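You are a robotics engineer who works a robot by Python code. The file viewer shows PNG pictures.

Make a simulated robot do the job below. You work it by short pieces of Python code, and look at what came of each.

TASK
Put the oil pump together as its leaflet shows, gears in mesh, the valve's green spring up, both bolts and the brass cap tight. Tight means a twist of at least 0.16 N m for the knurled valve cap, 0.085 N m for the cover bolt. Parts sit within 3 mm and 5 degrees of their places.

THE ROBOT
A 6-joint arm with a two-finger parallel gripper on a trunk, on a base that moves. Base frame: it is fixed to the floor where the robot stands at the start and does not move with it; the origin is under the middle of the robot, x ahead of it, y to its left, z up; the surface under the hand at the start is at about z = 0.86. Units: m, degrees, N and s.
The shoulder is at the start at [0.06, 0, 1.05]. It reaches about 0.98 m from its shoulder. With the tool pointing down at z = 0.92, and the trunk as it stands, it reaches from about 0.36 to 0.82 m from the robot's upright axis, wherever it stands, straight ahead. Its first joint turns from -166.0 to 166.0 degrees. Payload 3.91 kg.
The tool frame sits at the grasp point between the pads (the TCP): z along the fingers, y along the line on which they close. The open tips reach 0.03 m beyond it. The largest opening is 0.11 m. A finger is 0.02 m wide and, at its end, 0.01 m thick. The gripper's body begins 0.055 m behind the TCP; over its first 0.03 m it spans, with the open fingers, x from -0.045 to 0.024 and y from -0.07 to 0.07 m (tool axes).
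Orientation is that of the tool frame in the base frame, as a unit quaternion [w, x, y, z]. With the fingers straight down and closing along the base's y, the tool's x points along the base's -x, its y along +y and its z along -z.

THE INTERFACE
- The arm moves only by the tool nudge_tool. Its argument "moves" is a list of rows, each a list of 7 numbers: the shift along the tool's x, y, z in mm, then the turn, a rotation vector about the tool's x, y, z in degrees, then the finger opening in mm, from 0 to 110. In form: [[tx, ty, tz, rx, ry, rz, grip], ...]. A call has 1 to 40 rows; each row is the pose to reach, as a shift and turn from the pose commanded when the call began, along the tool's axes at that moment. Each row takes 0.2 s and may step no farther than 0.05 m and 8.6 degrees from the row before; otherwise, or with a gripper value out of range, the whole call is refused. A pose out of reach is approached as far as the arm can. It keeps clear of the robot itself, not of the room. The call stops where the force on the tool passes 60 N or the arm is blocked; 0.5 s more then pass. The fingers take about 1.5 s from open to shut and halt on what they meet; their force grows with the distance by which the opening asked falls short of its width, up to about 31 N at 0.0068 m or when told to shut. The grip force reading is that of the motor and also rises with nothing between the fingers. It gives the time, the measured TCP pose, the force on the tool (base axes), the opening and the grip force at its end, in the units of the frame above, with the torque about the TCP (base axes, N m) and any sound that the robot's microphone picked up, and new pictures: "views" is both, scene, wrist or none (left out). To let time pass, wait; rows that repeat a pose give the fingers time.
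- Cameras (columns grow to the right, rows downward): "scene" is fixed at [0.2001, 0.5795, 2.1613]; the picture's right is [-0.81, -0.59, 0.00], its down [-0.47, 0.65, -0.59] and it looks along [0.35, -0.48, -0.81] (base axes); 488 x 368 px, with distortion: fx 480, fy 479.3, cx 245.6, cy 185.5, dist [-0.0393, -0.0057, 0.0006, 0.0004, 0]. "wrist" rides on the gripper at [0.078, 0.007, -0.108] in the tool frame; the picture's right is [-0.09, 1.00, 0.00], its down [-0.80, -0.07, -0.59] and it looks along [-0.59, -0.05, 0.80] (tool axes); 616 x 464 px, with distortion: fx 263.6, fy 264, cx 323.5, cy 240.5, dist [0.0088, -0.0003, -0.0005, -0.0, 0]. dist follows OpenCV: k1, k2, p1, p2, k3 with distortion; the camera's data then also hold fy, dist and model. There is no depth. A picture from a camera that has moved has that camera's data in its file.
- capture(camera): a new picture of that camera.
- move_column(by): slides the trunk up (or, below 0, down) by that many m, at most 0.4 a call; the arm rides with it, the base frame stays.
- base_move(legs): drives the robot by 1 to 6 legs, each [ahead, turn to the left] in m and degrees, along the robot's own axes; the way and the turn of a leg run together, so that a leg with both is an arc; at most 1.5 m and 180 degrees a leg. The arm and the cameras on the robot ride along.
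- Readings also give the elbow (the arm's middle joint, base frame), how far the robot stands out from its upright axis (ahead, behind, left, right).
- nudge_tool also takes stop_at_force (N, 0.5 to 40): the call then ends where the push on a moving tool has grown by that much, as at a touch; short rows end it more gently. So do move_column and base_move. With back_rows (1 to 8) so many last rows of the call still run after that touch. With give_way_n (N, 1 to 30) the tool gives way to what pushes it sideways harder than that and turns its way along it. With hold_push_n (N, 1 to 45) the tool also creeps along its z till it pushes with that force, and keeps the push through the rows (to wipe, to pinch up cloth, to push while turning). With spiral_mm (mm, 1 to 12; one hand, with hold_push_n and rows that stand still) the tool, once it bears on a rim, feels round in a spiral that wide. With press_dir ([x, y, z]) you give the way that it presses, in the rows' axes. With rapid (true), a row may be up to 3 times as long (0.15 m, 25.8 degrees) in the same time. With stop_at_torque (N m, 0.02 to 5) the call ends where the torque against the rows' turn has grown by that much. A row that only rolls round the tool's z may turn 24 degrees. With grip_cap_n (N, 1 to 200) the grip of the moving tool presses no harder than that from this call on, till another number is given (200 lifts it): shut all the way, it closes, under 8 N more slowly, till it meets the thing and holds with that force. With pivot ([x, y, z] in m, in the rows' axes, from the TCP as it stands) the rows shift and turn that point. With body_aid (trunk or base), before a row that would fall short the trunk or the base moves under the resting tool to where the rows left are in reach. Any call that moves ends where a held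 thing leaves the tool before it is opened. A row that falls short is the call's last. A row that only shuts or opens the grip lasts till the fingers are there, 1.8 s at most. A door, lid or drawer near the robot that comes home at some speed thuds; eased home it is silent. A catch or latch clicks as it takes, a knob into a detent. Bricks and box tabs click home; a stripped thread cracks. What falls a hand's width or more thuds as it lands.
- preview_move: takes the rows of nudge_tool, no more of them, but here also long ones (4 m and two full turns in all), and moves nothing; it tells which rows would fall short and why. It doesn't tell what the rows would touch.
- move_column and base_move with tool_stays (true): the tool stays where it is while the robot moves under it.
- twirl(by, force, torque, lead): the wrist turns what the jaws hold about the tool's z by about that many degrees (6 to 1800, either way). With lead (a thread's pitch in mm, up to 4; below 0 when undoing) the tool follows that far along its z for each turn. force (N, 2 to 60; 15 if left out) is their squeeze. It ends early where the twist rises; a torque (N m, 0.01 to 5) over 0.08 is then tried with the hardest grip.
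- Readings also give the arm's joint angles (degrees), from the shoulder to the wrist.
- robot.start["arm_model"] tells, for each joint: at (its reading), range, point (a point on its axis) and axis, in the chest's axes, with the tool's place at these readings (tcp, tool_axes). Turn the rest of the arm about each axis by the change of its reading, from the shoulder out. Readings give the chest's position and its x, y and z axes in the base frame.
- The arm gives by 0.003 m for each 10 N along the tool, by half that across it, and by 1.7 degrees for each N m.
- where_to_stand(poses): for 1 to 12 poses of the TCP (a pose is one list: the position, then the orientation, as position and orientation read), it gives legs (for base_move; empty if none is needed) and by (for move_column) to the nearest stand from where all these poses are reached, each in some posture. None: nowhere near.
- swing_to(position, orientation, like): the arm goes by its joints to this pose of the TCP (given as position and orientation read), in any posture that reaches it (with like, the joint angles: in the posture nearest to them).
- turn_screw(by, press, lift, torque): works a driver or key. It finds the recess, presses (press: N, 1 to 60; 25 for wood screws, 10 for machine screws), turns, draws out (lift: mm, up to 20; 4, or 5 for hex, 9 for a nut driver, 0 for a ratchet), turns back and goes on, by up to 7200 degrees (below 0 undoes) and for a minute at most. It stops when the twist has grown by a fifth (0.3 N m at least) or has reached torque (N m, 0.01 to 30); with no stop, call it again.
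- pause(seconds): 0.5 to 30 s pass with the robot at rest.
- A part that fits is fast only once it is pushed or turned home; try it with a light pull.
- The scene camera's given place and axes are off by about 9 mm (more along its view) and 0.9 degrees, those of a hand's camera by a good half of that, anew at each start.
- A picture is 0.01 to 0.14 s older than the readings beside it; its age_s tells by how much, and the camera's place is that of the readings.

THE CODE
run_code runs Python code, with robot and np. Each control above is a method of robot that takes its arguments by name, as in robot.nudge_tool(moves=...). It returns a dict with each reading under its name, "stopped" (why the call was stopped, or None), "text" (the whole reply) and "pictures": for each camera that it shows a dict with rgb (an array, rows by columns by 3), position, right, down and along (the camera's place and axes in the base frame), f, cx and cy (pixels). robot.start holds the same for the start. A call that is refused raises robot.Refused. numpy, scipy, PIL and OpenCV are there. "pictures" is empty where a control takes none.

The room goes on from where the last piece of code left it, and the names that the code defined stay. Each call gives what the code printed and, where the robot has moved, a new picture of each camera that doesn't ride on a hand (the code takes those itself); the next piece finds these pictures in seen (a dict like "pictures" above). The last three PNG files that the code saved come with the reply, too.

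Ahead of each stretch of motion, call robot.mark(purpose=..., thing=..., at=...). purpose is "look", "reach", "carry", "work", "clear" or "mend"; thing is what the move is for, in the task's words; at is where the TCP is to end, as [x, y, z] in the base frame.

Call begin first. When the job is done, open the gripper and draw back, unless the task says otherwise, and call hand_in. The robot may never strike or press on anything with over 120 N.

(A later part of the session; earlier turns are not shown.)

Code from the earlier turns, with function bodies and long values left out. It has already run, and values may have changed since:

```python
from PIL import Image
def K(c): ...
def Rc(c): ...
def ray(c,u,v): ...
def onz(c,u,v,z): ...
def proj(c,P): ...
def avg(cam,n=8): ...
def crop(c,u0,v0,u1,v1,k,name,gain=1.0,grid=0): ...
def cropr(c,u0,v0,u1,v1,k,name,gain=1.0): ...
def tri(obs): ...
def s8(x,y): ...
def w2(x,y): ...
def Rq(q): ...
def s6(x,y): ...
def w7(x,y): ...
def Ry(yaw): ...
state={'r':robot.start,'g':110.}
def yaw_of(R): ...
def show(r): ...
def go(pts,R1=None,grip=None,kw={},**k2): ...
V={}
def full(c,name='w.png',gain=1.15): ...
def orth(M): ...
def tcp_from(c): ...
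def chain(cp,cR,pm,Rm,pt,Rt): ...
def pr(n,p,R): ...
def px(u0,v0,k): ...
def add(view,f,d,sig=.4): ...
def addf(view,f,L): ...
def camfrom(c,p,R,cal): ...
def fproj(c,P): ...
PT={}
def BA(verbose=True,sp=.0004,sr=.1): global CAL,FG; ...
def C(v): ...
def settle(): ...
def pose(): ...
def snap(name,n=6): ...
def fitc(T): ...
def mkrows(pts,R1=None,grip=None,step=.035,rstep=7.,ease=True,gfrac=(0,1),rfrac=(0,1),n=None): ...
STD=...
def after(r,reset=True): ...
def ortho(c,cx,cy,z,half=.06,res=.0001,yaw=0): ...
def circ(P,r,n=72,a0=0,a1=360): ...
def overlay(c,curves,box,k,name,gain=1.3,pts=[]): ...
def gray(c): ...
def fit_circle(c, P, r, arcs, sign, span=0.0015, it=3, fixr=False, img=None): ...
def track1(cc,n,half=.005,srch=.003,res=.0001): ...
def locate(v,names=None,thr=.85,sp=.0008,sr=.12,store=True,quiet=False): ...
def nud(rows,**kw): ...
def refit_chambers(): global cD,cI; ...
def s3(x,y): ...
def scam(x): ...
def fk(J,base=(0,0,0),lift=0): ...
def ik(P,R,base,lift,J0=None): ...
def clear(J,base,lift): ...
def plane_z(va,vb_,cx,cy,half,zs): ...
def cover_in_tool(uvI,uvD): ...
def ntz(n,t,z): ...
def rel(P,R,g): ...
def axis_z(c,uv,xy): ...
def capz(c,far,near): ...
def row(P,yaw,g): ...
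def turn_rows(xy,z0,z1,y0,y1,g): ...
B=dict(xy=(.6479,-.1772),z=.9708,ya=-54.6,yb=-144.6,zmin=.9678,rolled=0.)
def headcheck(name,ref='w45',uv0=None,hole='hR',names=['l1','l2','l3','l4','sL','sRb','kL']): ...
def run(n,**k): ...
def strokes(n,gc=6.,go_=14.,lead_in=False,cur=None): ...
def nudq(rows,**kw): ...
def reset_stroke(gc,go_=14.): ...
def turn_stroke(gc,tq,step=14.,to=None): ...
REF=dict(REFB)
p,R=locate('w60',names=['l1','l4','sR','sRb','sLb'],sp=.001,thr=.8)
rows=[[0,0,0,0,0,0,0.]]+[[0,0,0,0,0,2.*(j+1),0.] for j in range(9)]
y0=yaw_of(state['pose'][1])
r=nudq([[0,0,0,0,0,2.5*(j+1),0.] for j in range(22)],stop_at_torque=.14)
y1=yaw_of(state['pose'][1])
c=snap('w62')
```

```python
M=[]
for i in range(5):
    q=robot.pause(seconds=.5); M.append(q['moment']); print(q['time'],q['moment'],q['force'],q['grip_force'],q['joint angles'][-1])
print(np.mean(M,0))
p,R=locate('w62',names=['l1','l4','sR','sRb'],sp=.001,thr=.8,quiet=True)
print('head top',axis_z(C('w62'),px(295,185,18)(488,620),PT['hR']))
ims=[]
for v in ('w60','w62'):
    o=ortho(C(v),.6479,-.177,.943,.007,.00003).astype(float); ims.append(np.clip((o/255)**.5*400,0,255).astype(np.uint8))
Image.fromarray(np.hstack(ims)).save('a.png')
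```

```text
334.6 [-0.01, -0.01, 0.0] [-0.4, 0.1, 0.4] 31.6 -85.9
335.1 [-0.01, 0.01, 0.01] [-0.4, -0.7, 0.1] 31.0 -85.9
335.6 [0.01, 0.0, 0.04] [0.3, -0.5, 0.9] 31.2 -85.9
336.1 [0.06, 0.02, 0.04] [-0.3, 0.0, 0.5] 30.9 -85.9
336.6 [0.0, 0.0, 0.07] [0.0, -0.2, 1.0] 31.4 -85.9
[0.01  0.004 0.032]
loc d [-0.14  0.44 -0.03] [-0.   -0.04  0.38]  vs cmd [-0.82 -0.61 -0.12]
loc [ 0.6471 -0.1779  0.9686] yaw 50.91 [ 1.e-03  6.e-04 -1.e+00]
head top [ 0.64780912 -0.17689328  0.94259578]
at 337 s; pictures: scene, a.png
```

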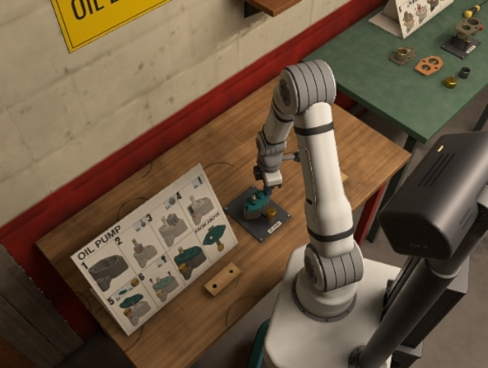

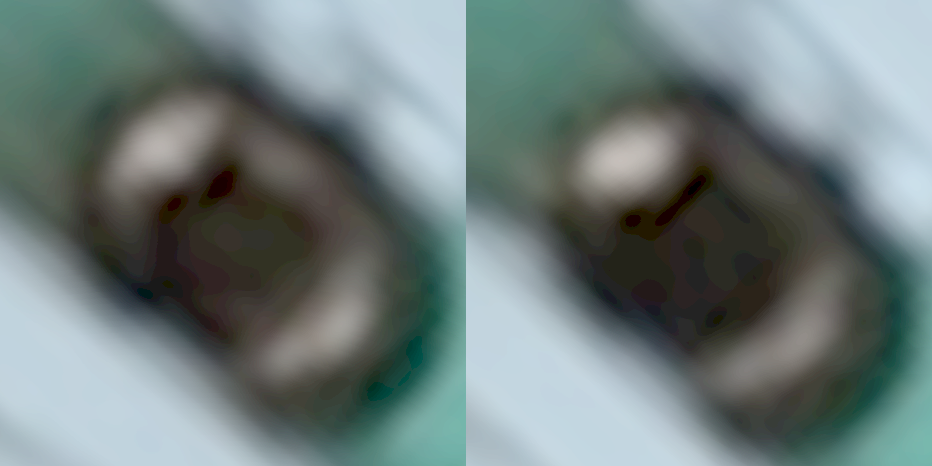

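```python
y0=yaw_of(settle()[1])
r=nudq([[0,0,0,0,0,1.5*(j+1),0.] for j in range(10)],stop_at_torque=.11); y1=yaw_of(state['pose'][1]); print('turned',y0-y1); print([l for l in r['text'].split('\n') if l.split(':')[0] not in STD])
c=snap('w63',12)
p,R=locate('w63',names=['l1','l4','sR','sRb'],sp=.001,thr=.8,quiet=True)
ims=[]
for v in ('w59','w62','w63'):
    o=ortho(C(v),.6479,-.177,.9445 if v=='w59' else .943,.007,.00003).astype(float); ims.append(np.clip((o/255)**.5*400,0,255).astype(np.uint8))
Image.fromarray(np.hstack(ims)).save('a.png')
```

```text
t 340.1 yaw 35.6 p [0.6483, -0.1761, 0.9678] F [-2.3, 2.4, 0.7] M [0.02, 0.08, 0.1] w 0.0089 gf 31.1 None
turned 14.76850814883781
[]
loc d [-0.47  0.56 -0.34] [-0.01 -0.03  0.5 ]  vs cmd [-0.5  -0.87 -0.09]
loc [ 0.6474 -0.1782  0.9686] yaw 36.11 [-0.0044  0.0027 -1.    ]
at 340 s; pictures: scene, a.png
```

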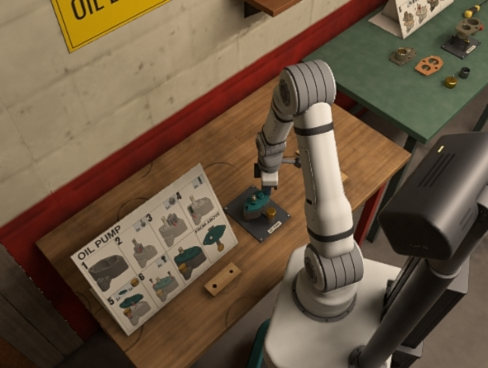

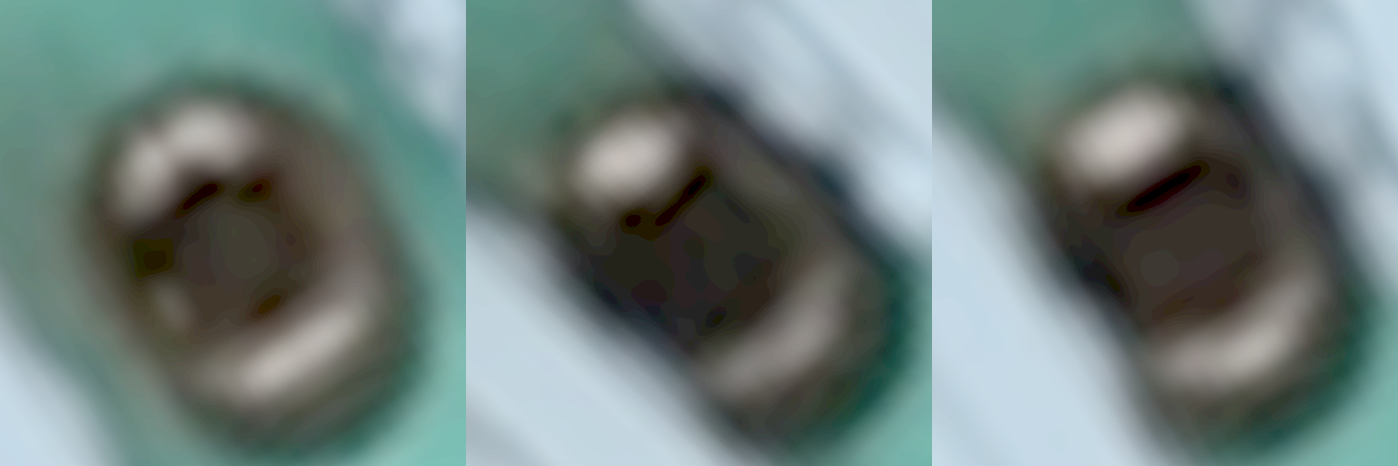

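```python
robot.mark(purpose="work", thing="cover bolt", at=[0.6479,-0.1773,0.9685])
c0=snap('w64',8)
B['ya']=118; B['z']=0.9685
r=reset_stroke(0.)
c1=snap('w65',8)
from PIL import Image
def pair(cs,z=0.9428,half=.012,res=.00005,f='pair.png',xy=(0.6479,-0.1772)):
    ims=[np.clip(ortho(c,xy[0],xy[1],z,half,res).astype(float)*1.6,0,255).astype(np.uint8) for c in cs]
    Image.fromarray(np.hstack(ims)).save(f)
pair([c0,c1])
print(c1['p'],yaw_of(c1['R']))
```

```text
t 342.2 yaw 118.3 p [0.6484, -0.1769, 0.9679] F [1.9, 2.6, 0.7] M [0.0, -0.02, 0.06] w 0.0085 gf 31.2 None
[ 0.64707282 -0.17740646  0.96842156] 118.33847482333873
at 342 s; pictures: scene, pair.png
```

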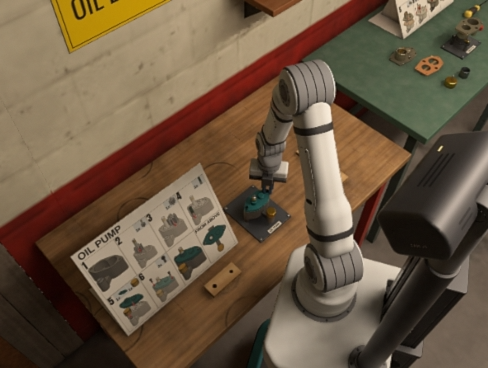

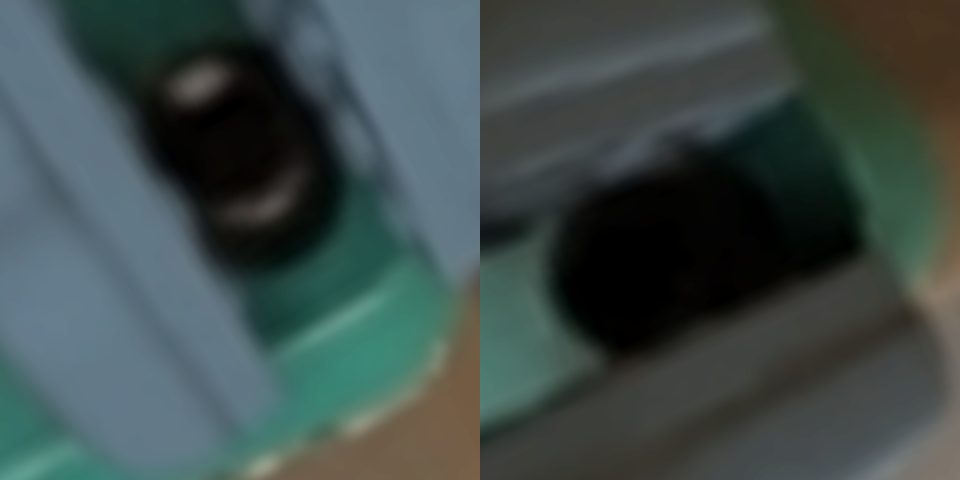

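```python
r=turn_stroke(0.,0.13,step=6.,to=40.)
print(r['text'])
c2=snap('w66',8)
pair([c1,c2])
print(c2['p'],yaw_of(c2['R']))
```

```text
t 344.0 yaw 101.3 p [0.6486, -0.1773, 0.9679] F [0.4, -0.1, 1.7] M [0.01, 0.0, 0.0] w 0.0087 gf 31.5 stopped in row 4: the torque grew by the amount asked; the commanded pose is now the measured one
time: 344.0
position: [0.6486, -0.1773, 0.9679]
orientation: [0.0, 0.773, -0.634, 0.0]
force: [0.4, -0.1, 1.7]
moment: [0.01, 0.0, 0.0]
gripper_width: 0.0087
grip_force: 31.5
joint angles: [52.8, 30.7, 0.0, 129.9, 0.2, 19.3, -136.2]
elbow: [0.5179, -0.084, 1.5113]
joints allow a turn about the tool's z of: [310.0, -30.0]
trunk travel left (down, up): [-0.61, 0.0]
robot x, y, heading: [0.2664, 0.0313, 17.8]
stands out: [0.358, 0.26, 0.263, 0.418]
chest position: [0.2658, 0.0317, 1.1854]
chest axes: [[0.951, 0.3092, 0.0], [-0.3092, 0.951, 0.0], [0.0, 0.0, 1.0]]
stopped in row 4: the torque grew by the amount asked; the commanded pose is now the measured one
[ 0.64955787 -0.17842633  0.96905374] 101.30802098735577
at 344 s; pictures: scene, pair.png
```

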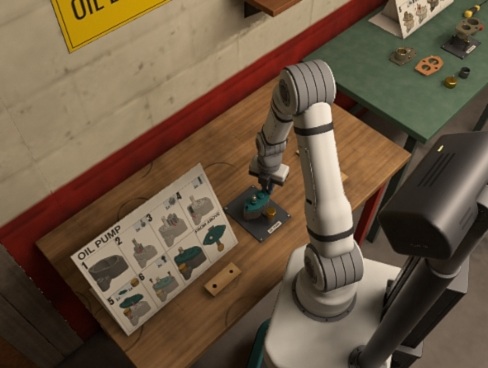

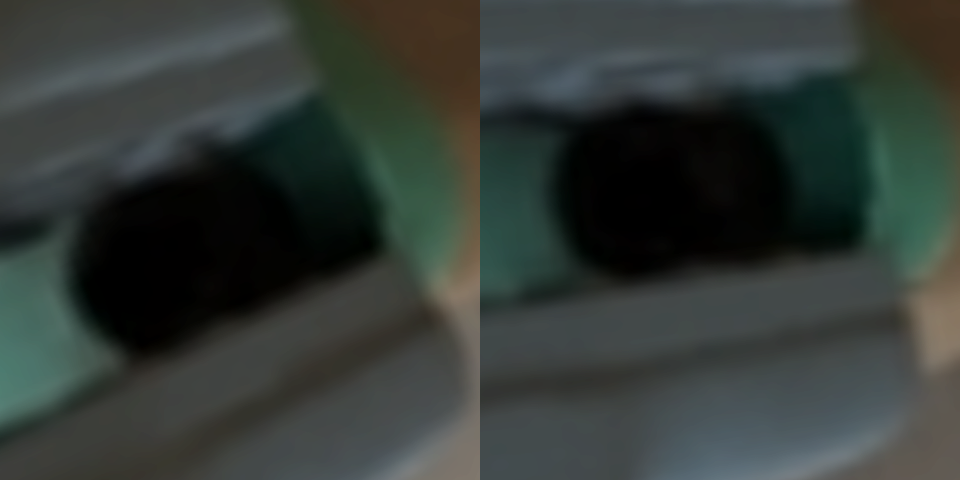

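```python
y0=yaw_of(state['cmd'][1])
r=turn_stroke(0.,0.13,step=6.,to=y0-42)
print(y0, yaw_of(Rq(r['orientation'])))
c3=snap('w67',8)
print(c3['p'],yaw_of(c3['R']))
ims=[np.clip(ortho(c,0.6479,-0.1772,0.9428,.010,.00005).astype(float)*5,0,255).astype(np.uint8) for c in (c1,c2,c3)]
Image.fromarray(np.hstack(ims)).save('pair.png')
```

```text
t 344.9 yaw 96.7 p [0.6486, -0.1774, 0.9679] F [-0.6, -0.1, 0.8] M [-0.01, 0.04, -0.02] w 0.0087 gf 31.2 stopped in row 3: the torque grew by the amount asked; the commanded pose is now the measured one
101.29605357227325 96.64722764144152
[ 0.64765824 -0.17810276  0.96857753] 96.72465911362511
at 345 s; pictures: scene, pair.png
```

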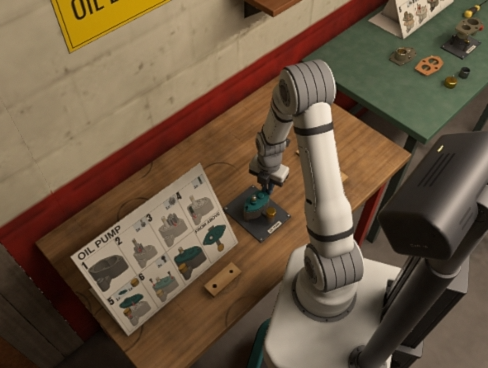

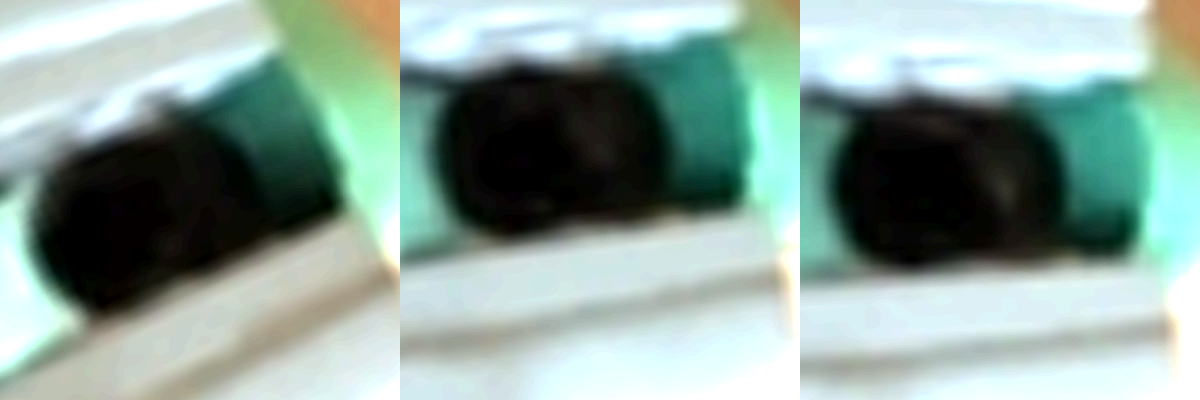

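```python
p=state['cmd'][0].copy(); yw=yaw_of(state['cmd'][1])
end=np.array([p[0]-0.01,p[1]-0.01,1.09])
robot.mark(purpose="clear", thing="cover bolt", at=[float(v) for v in end])
rows=[row(p,yw,17.),row(p+[0,0,.008],yw,17.),row(p+[0,0,.025],yw,17.),row(p+[0,0,.05],yw,26.),row(p+[-.003,-.003,.078],yw,42.),row(p+[-.007,-.007,.102],yw,58.),row(end,yw,70.)]
r=nudq(rows)
c=snap('w68',8)
Image.fromarray(np.clip(c['rgb'],0,255).astype(np.uint8)).resize((1232,928),Image.BICUBIC).save('w.png')
print(r['text'])
```

```text
t 347.3 yaw 96.9 p [0.6386, -0.1846, 1.0906] F [0.5, -0.6, 0.3] M [0.02, 0.02, 0.01] w 0.0702 gf 0.0 None
time: 347.3
position: [0.6386, -0.1846, 1.0906]
orientation: [0.0, 0.747, -0.665, 0.002]
force: [0.5, -0.6, 0.3]
moment: [0.02, 0.02, 0.01]
gripper_width: 0.0702
grip_force: 0.0
joint angles: [54.7, 14.0, 0.0, 128.0, 0.1, 37.8, -133.6]
elbow: [0.4281, -0.0329, 1.5624]
joints allow a turn about the tool's z of: [300.0, -40.0]
trunk travel left (down, up): [-0.61, 0.0]
robot x, y, heading: [0.2664, 0.0313, 17.8]
stands out: [0.346, 0.26, 0.263, 0.421]
chest position: [0.266, 0.0315, 1.1854]
chest axes: [[0.951, 0.3092, -0.0001], [-0.3092, 0.951, 0.0003], [0.0002, -0.0002, 1.0]]
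at 347 s; pictures: scene, w.png
```

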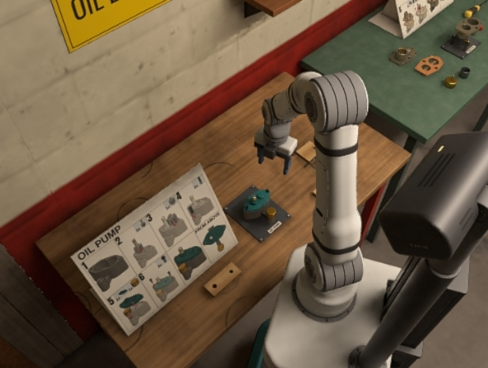

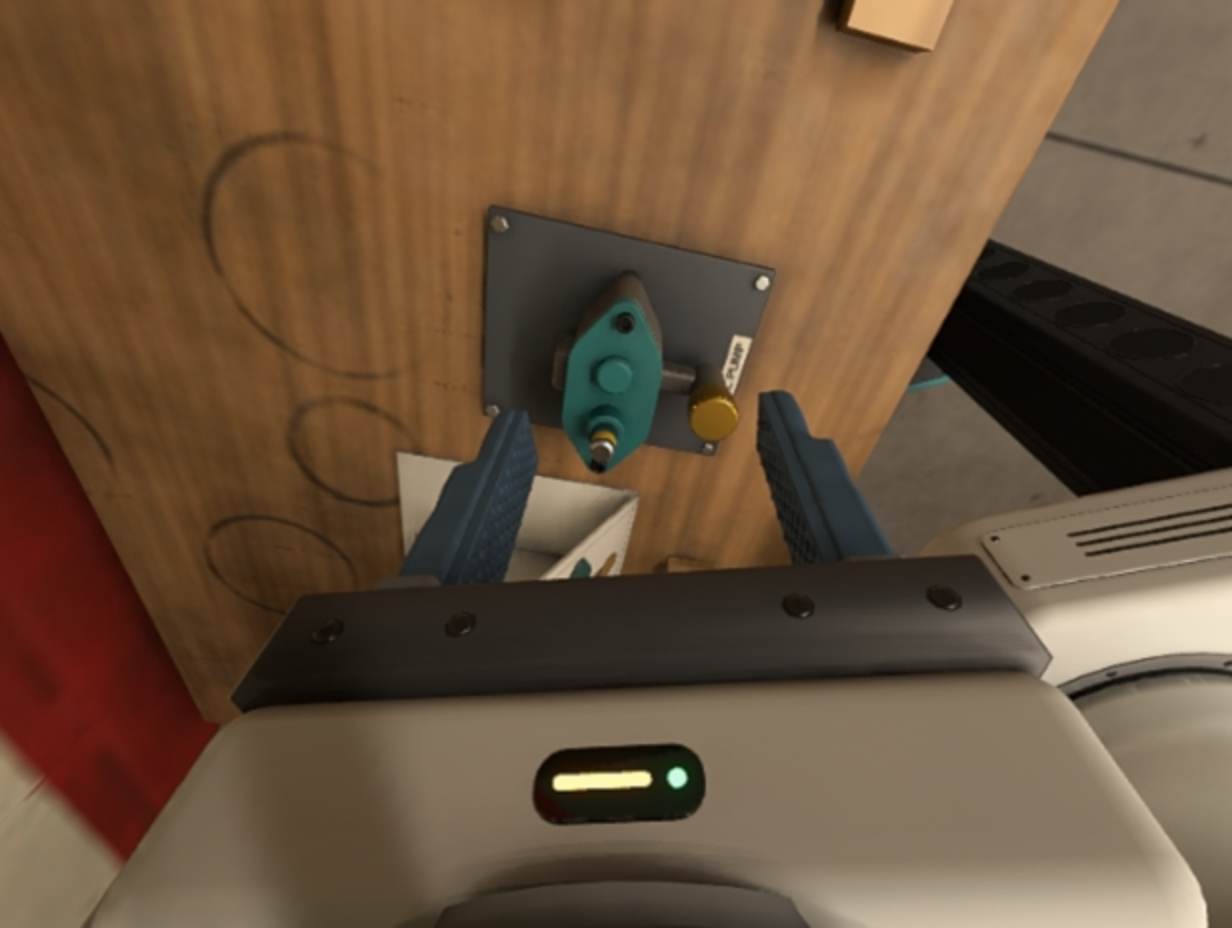

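```python
s=avg('scene',12)
s0=robot.start['pictures']['scene']['rgb']
def up(im,b,k): 
    return np.array(Image.fromarray(np.clip(im,0,255).astype(np.uint8)).crop(b).resize(((b[2]-b[0])*k,(b[3]-b[1])*k),Image.LANCZOS))
Image.fromarray(np.vstack([up(s0,(30,90,420,345),3),up(s['rgb'],(30,90,420,345),3)])).save('cmp.png')
Image.fromarray(up(s['rgb'],(60,155,250,340),6)).save('leaf.png')
Image.fromarray(up(np.asarray(c['rgb'],float)*1.4,(255,120,395,250),8)).save('pump.png')
print(list(V.keys())[:20])
```

```text
['w0', 'w1', 'w2', 'w3', 'w4', 'w5', 'w6', 'w7', 'w8', 'w9', 'w10', 'w11', 'w12', 'w13', 'w14', 'w15', 'w16', 'w17', 'w18', 'w19']
at 347 s; pictures: cmp.png, leaf.png, pump.png
```

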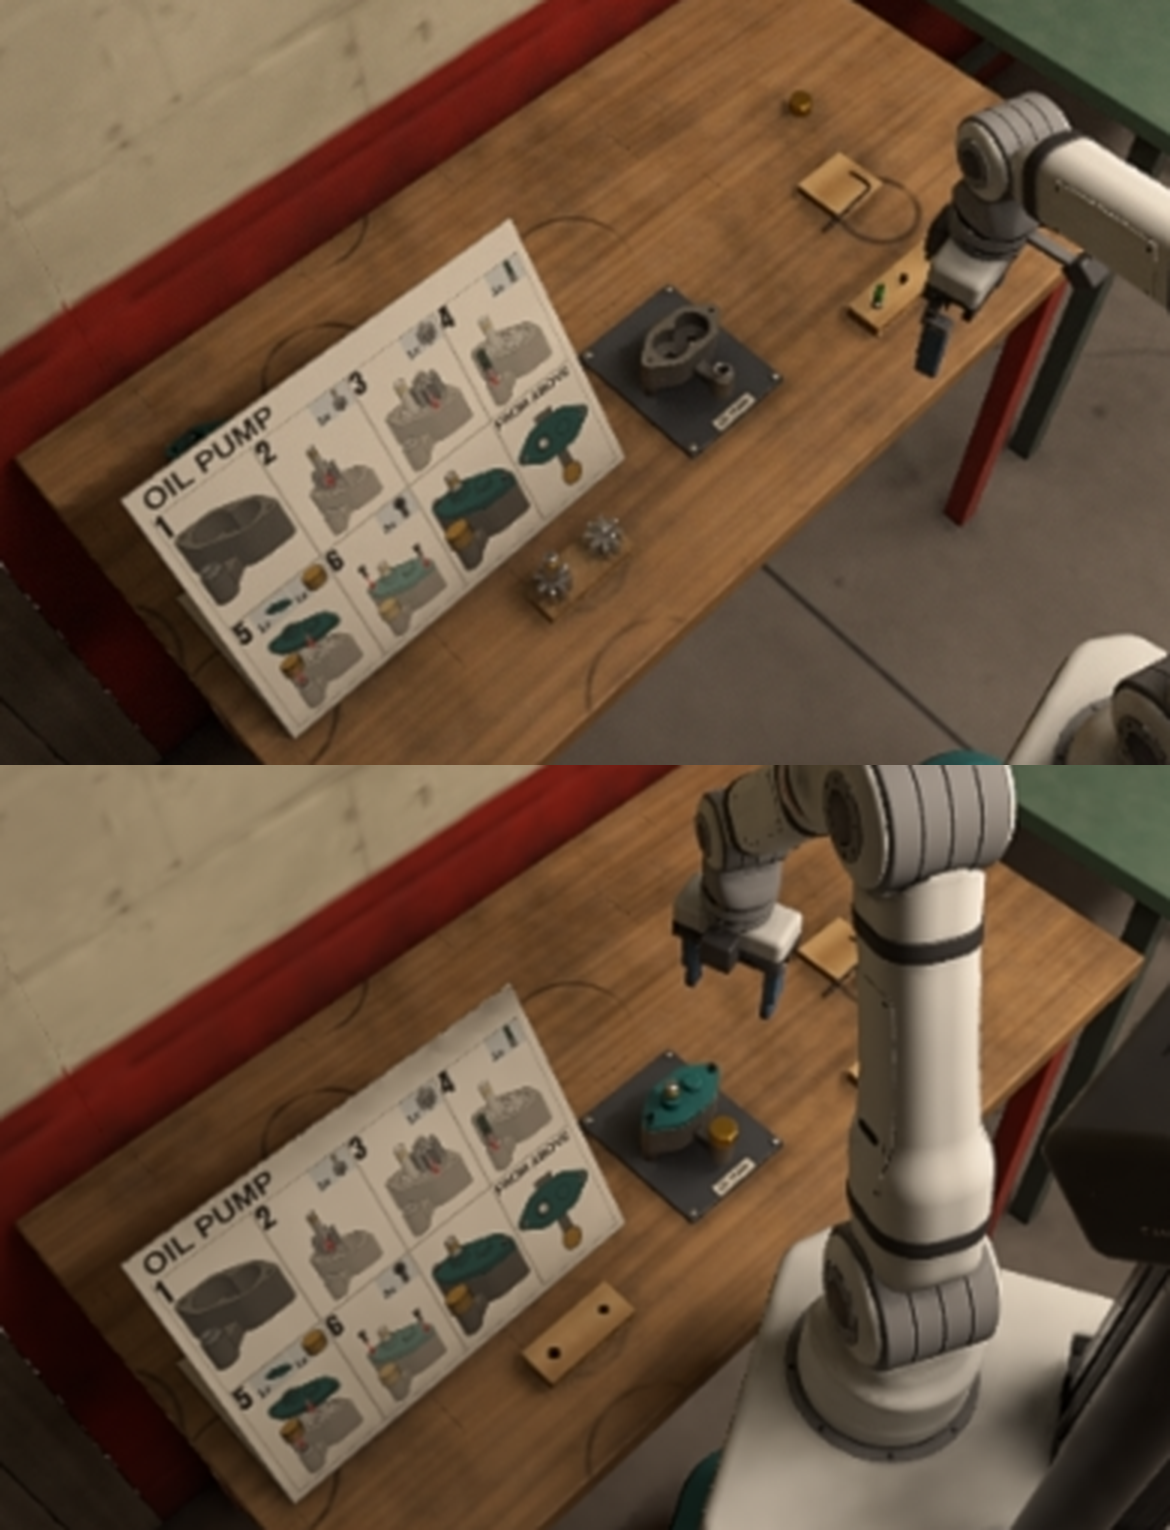

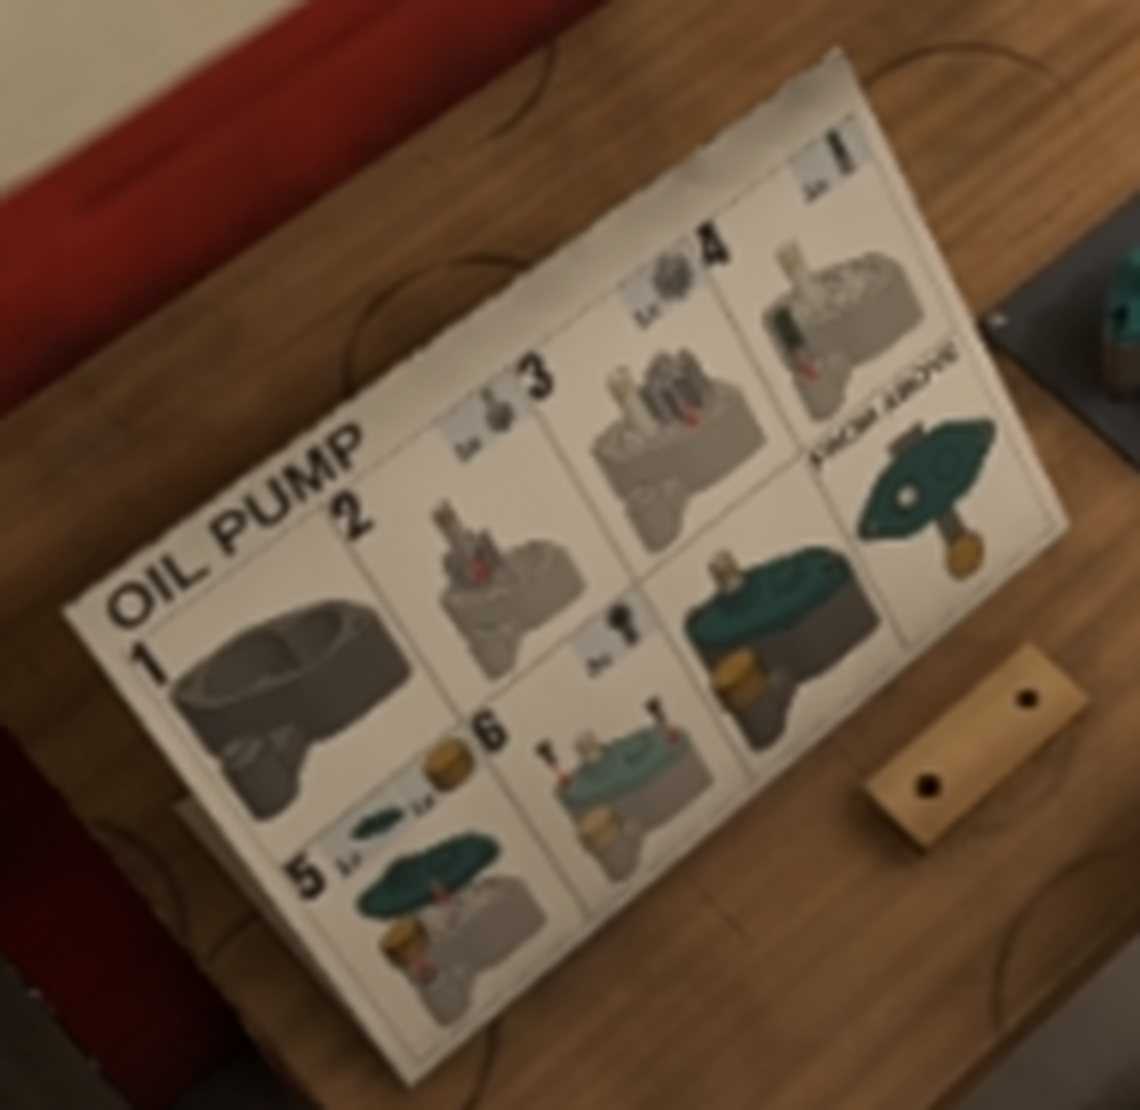

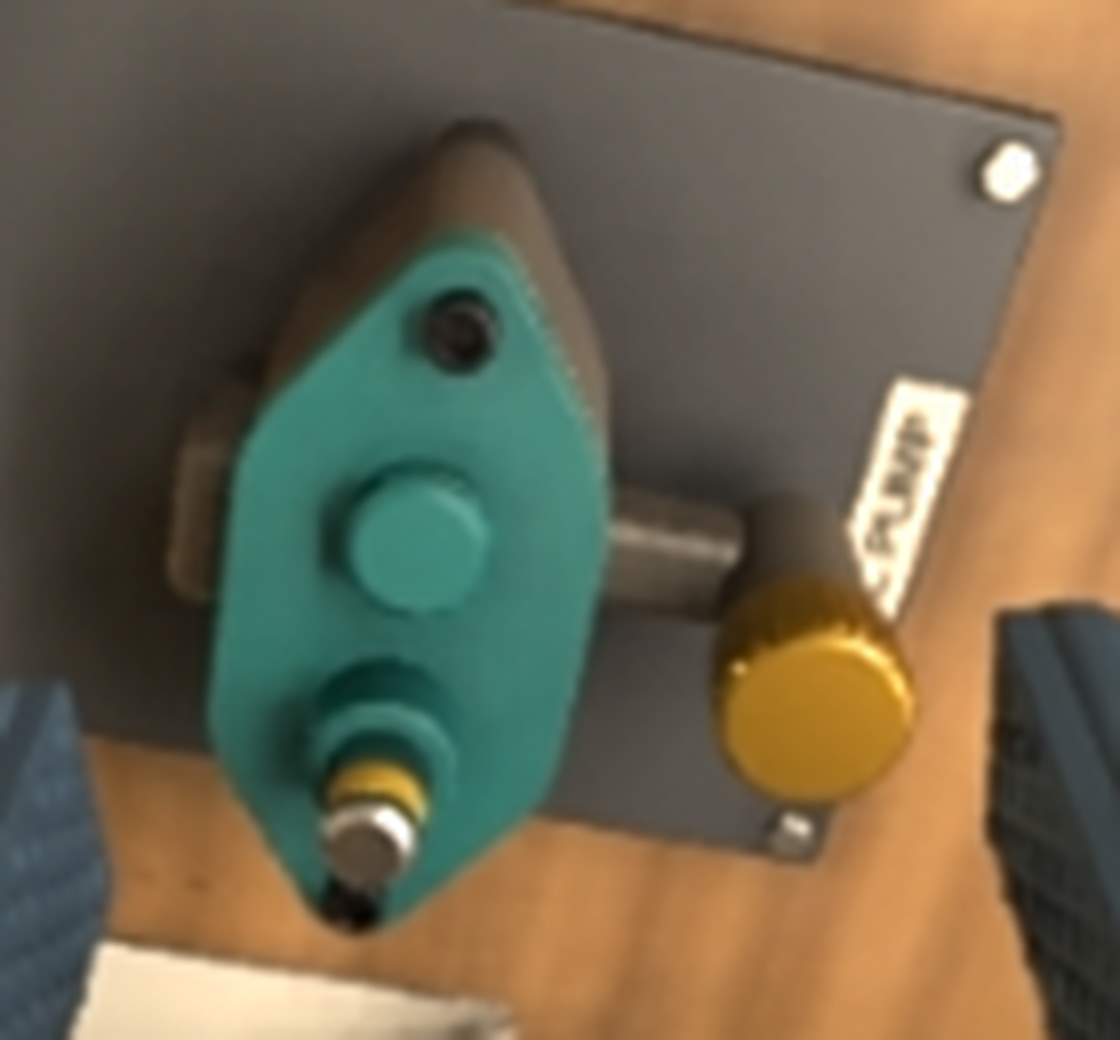

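Request:
hand_in()

```text
Handed in.
```

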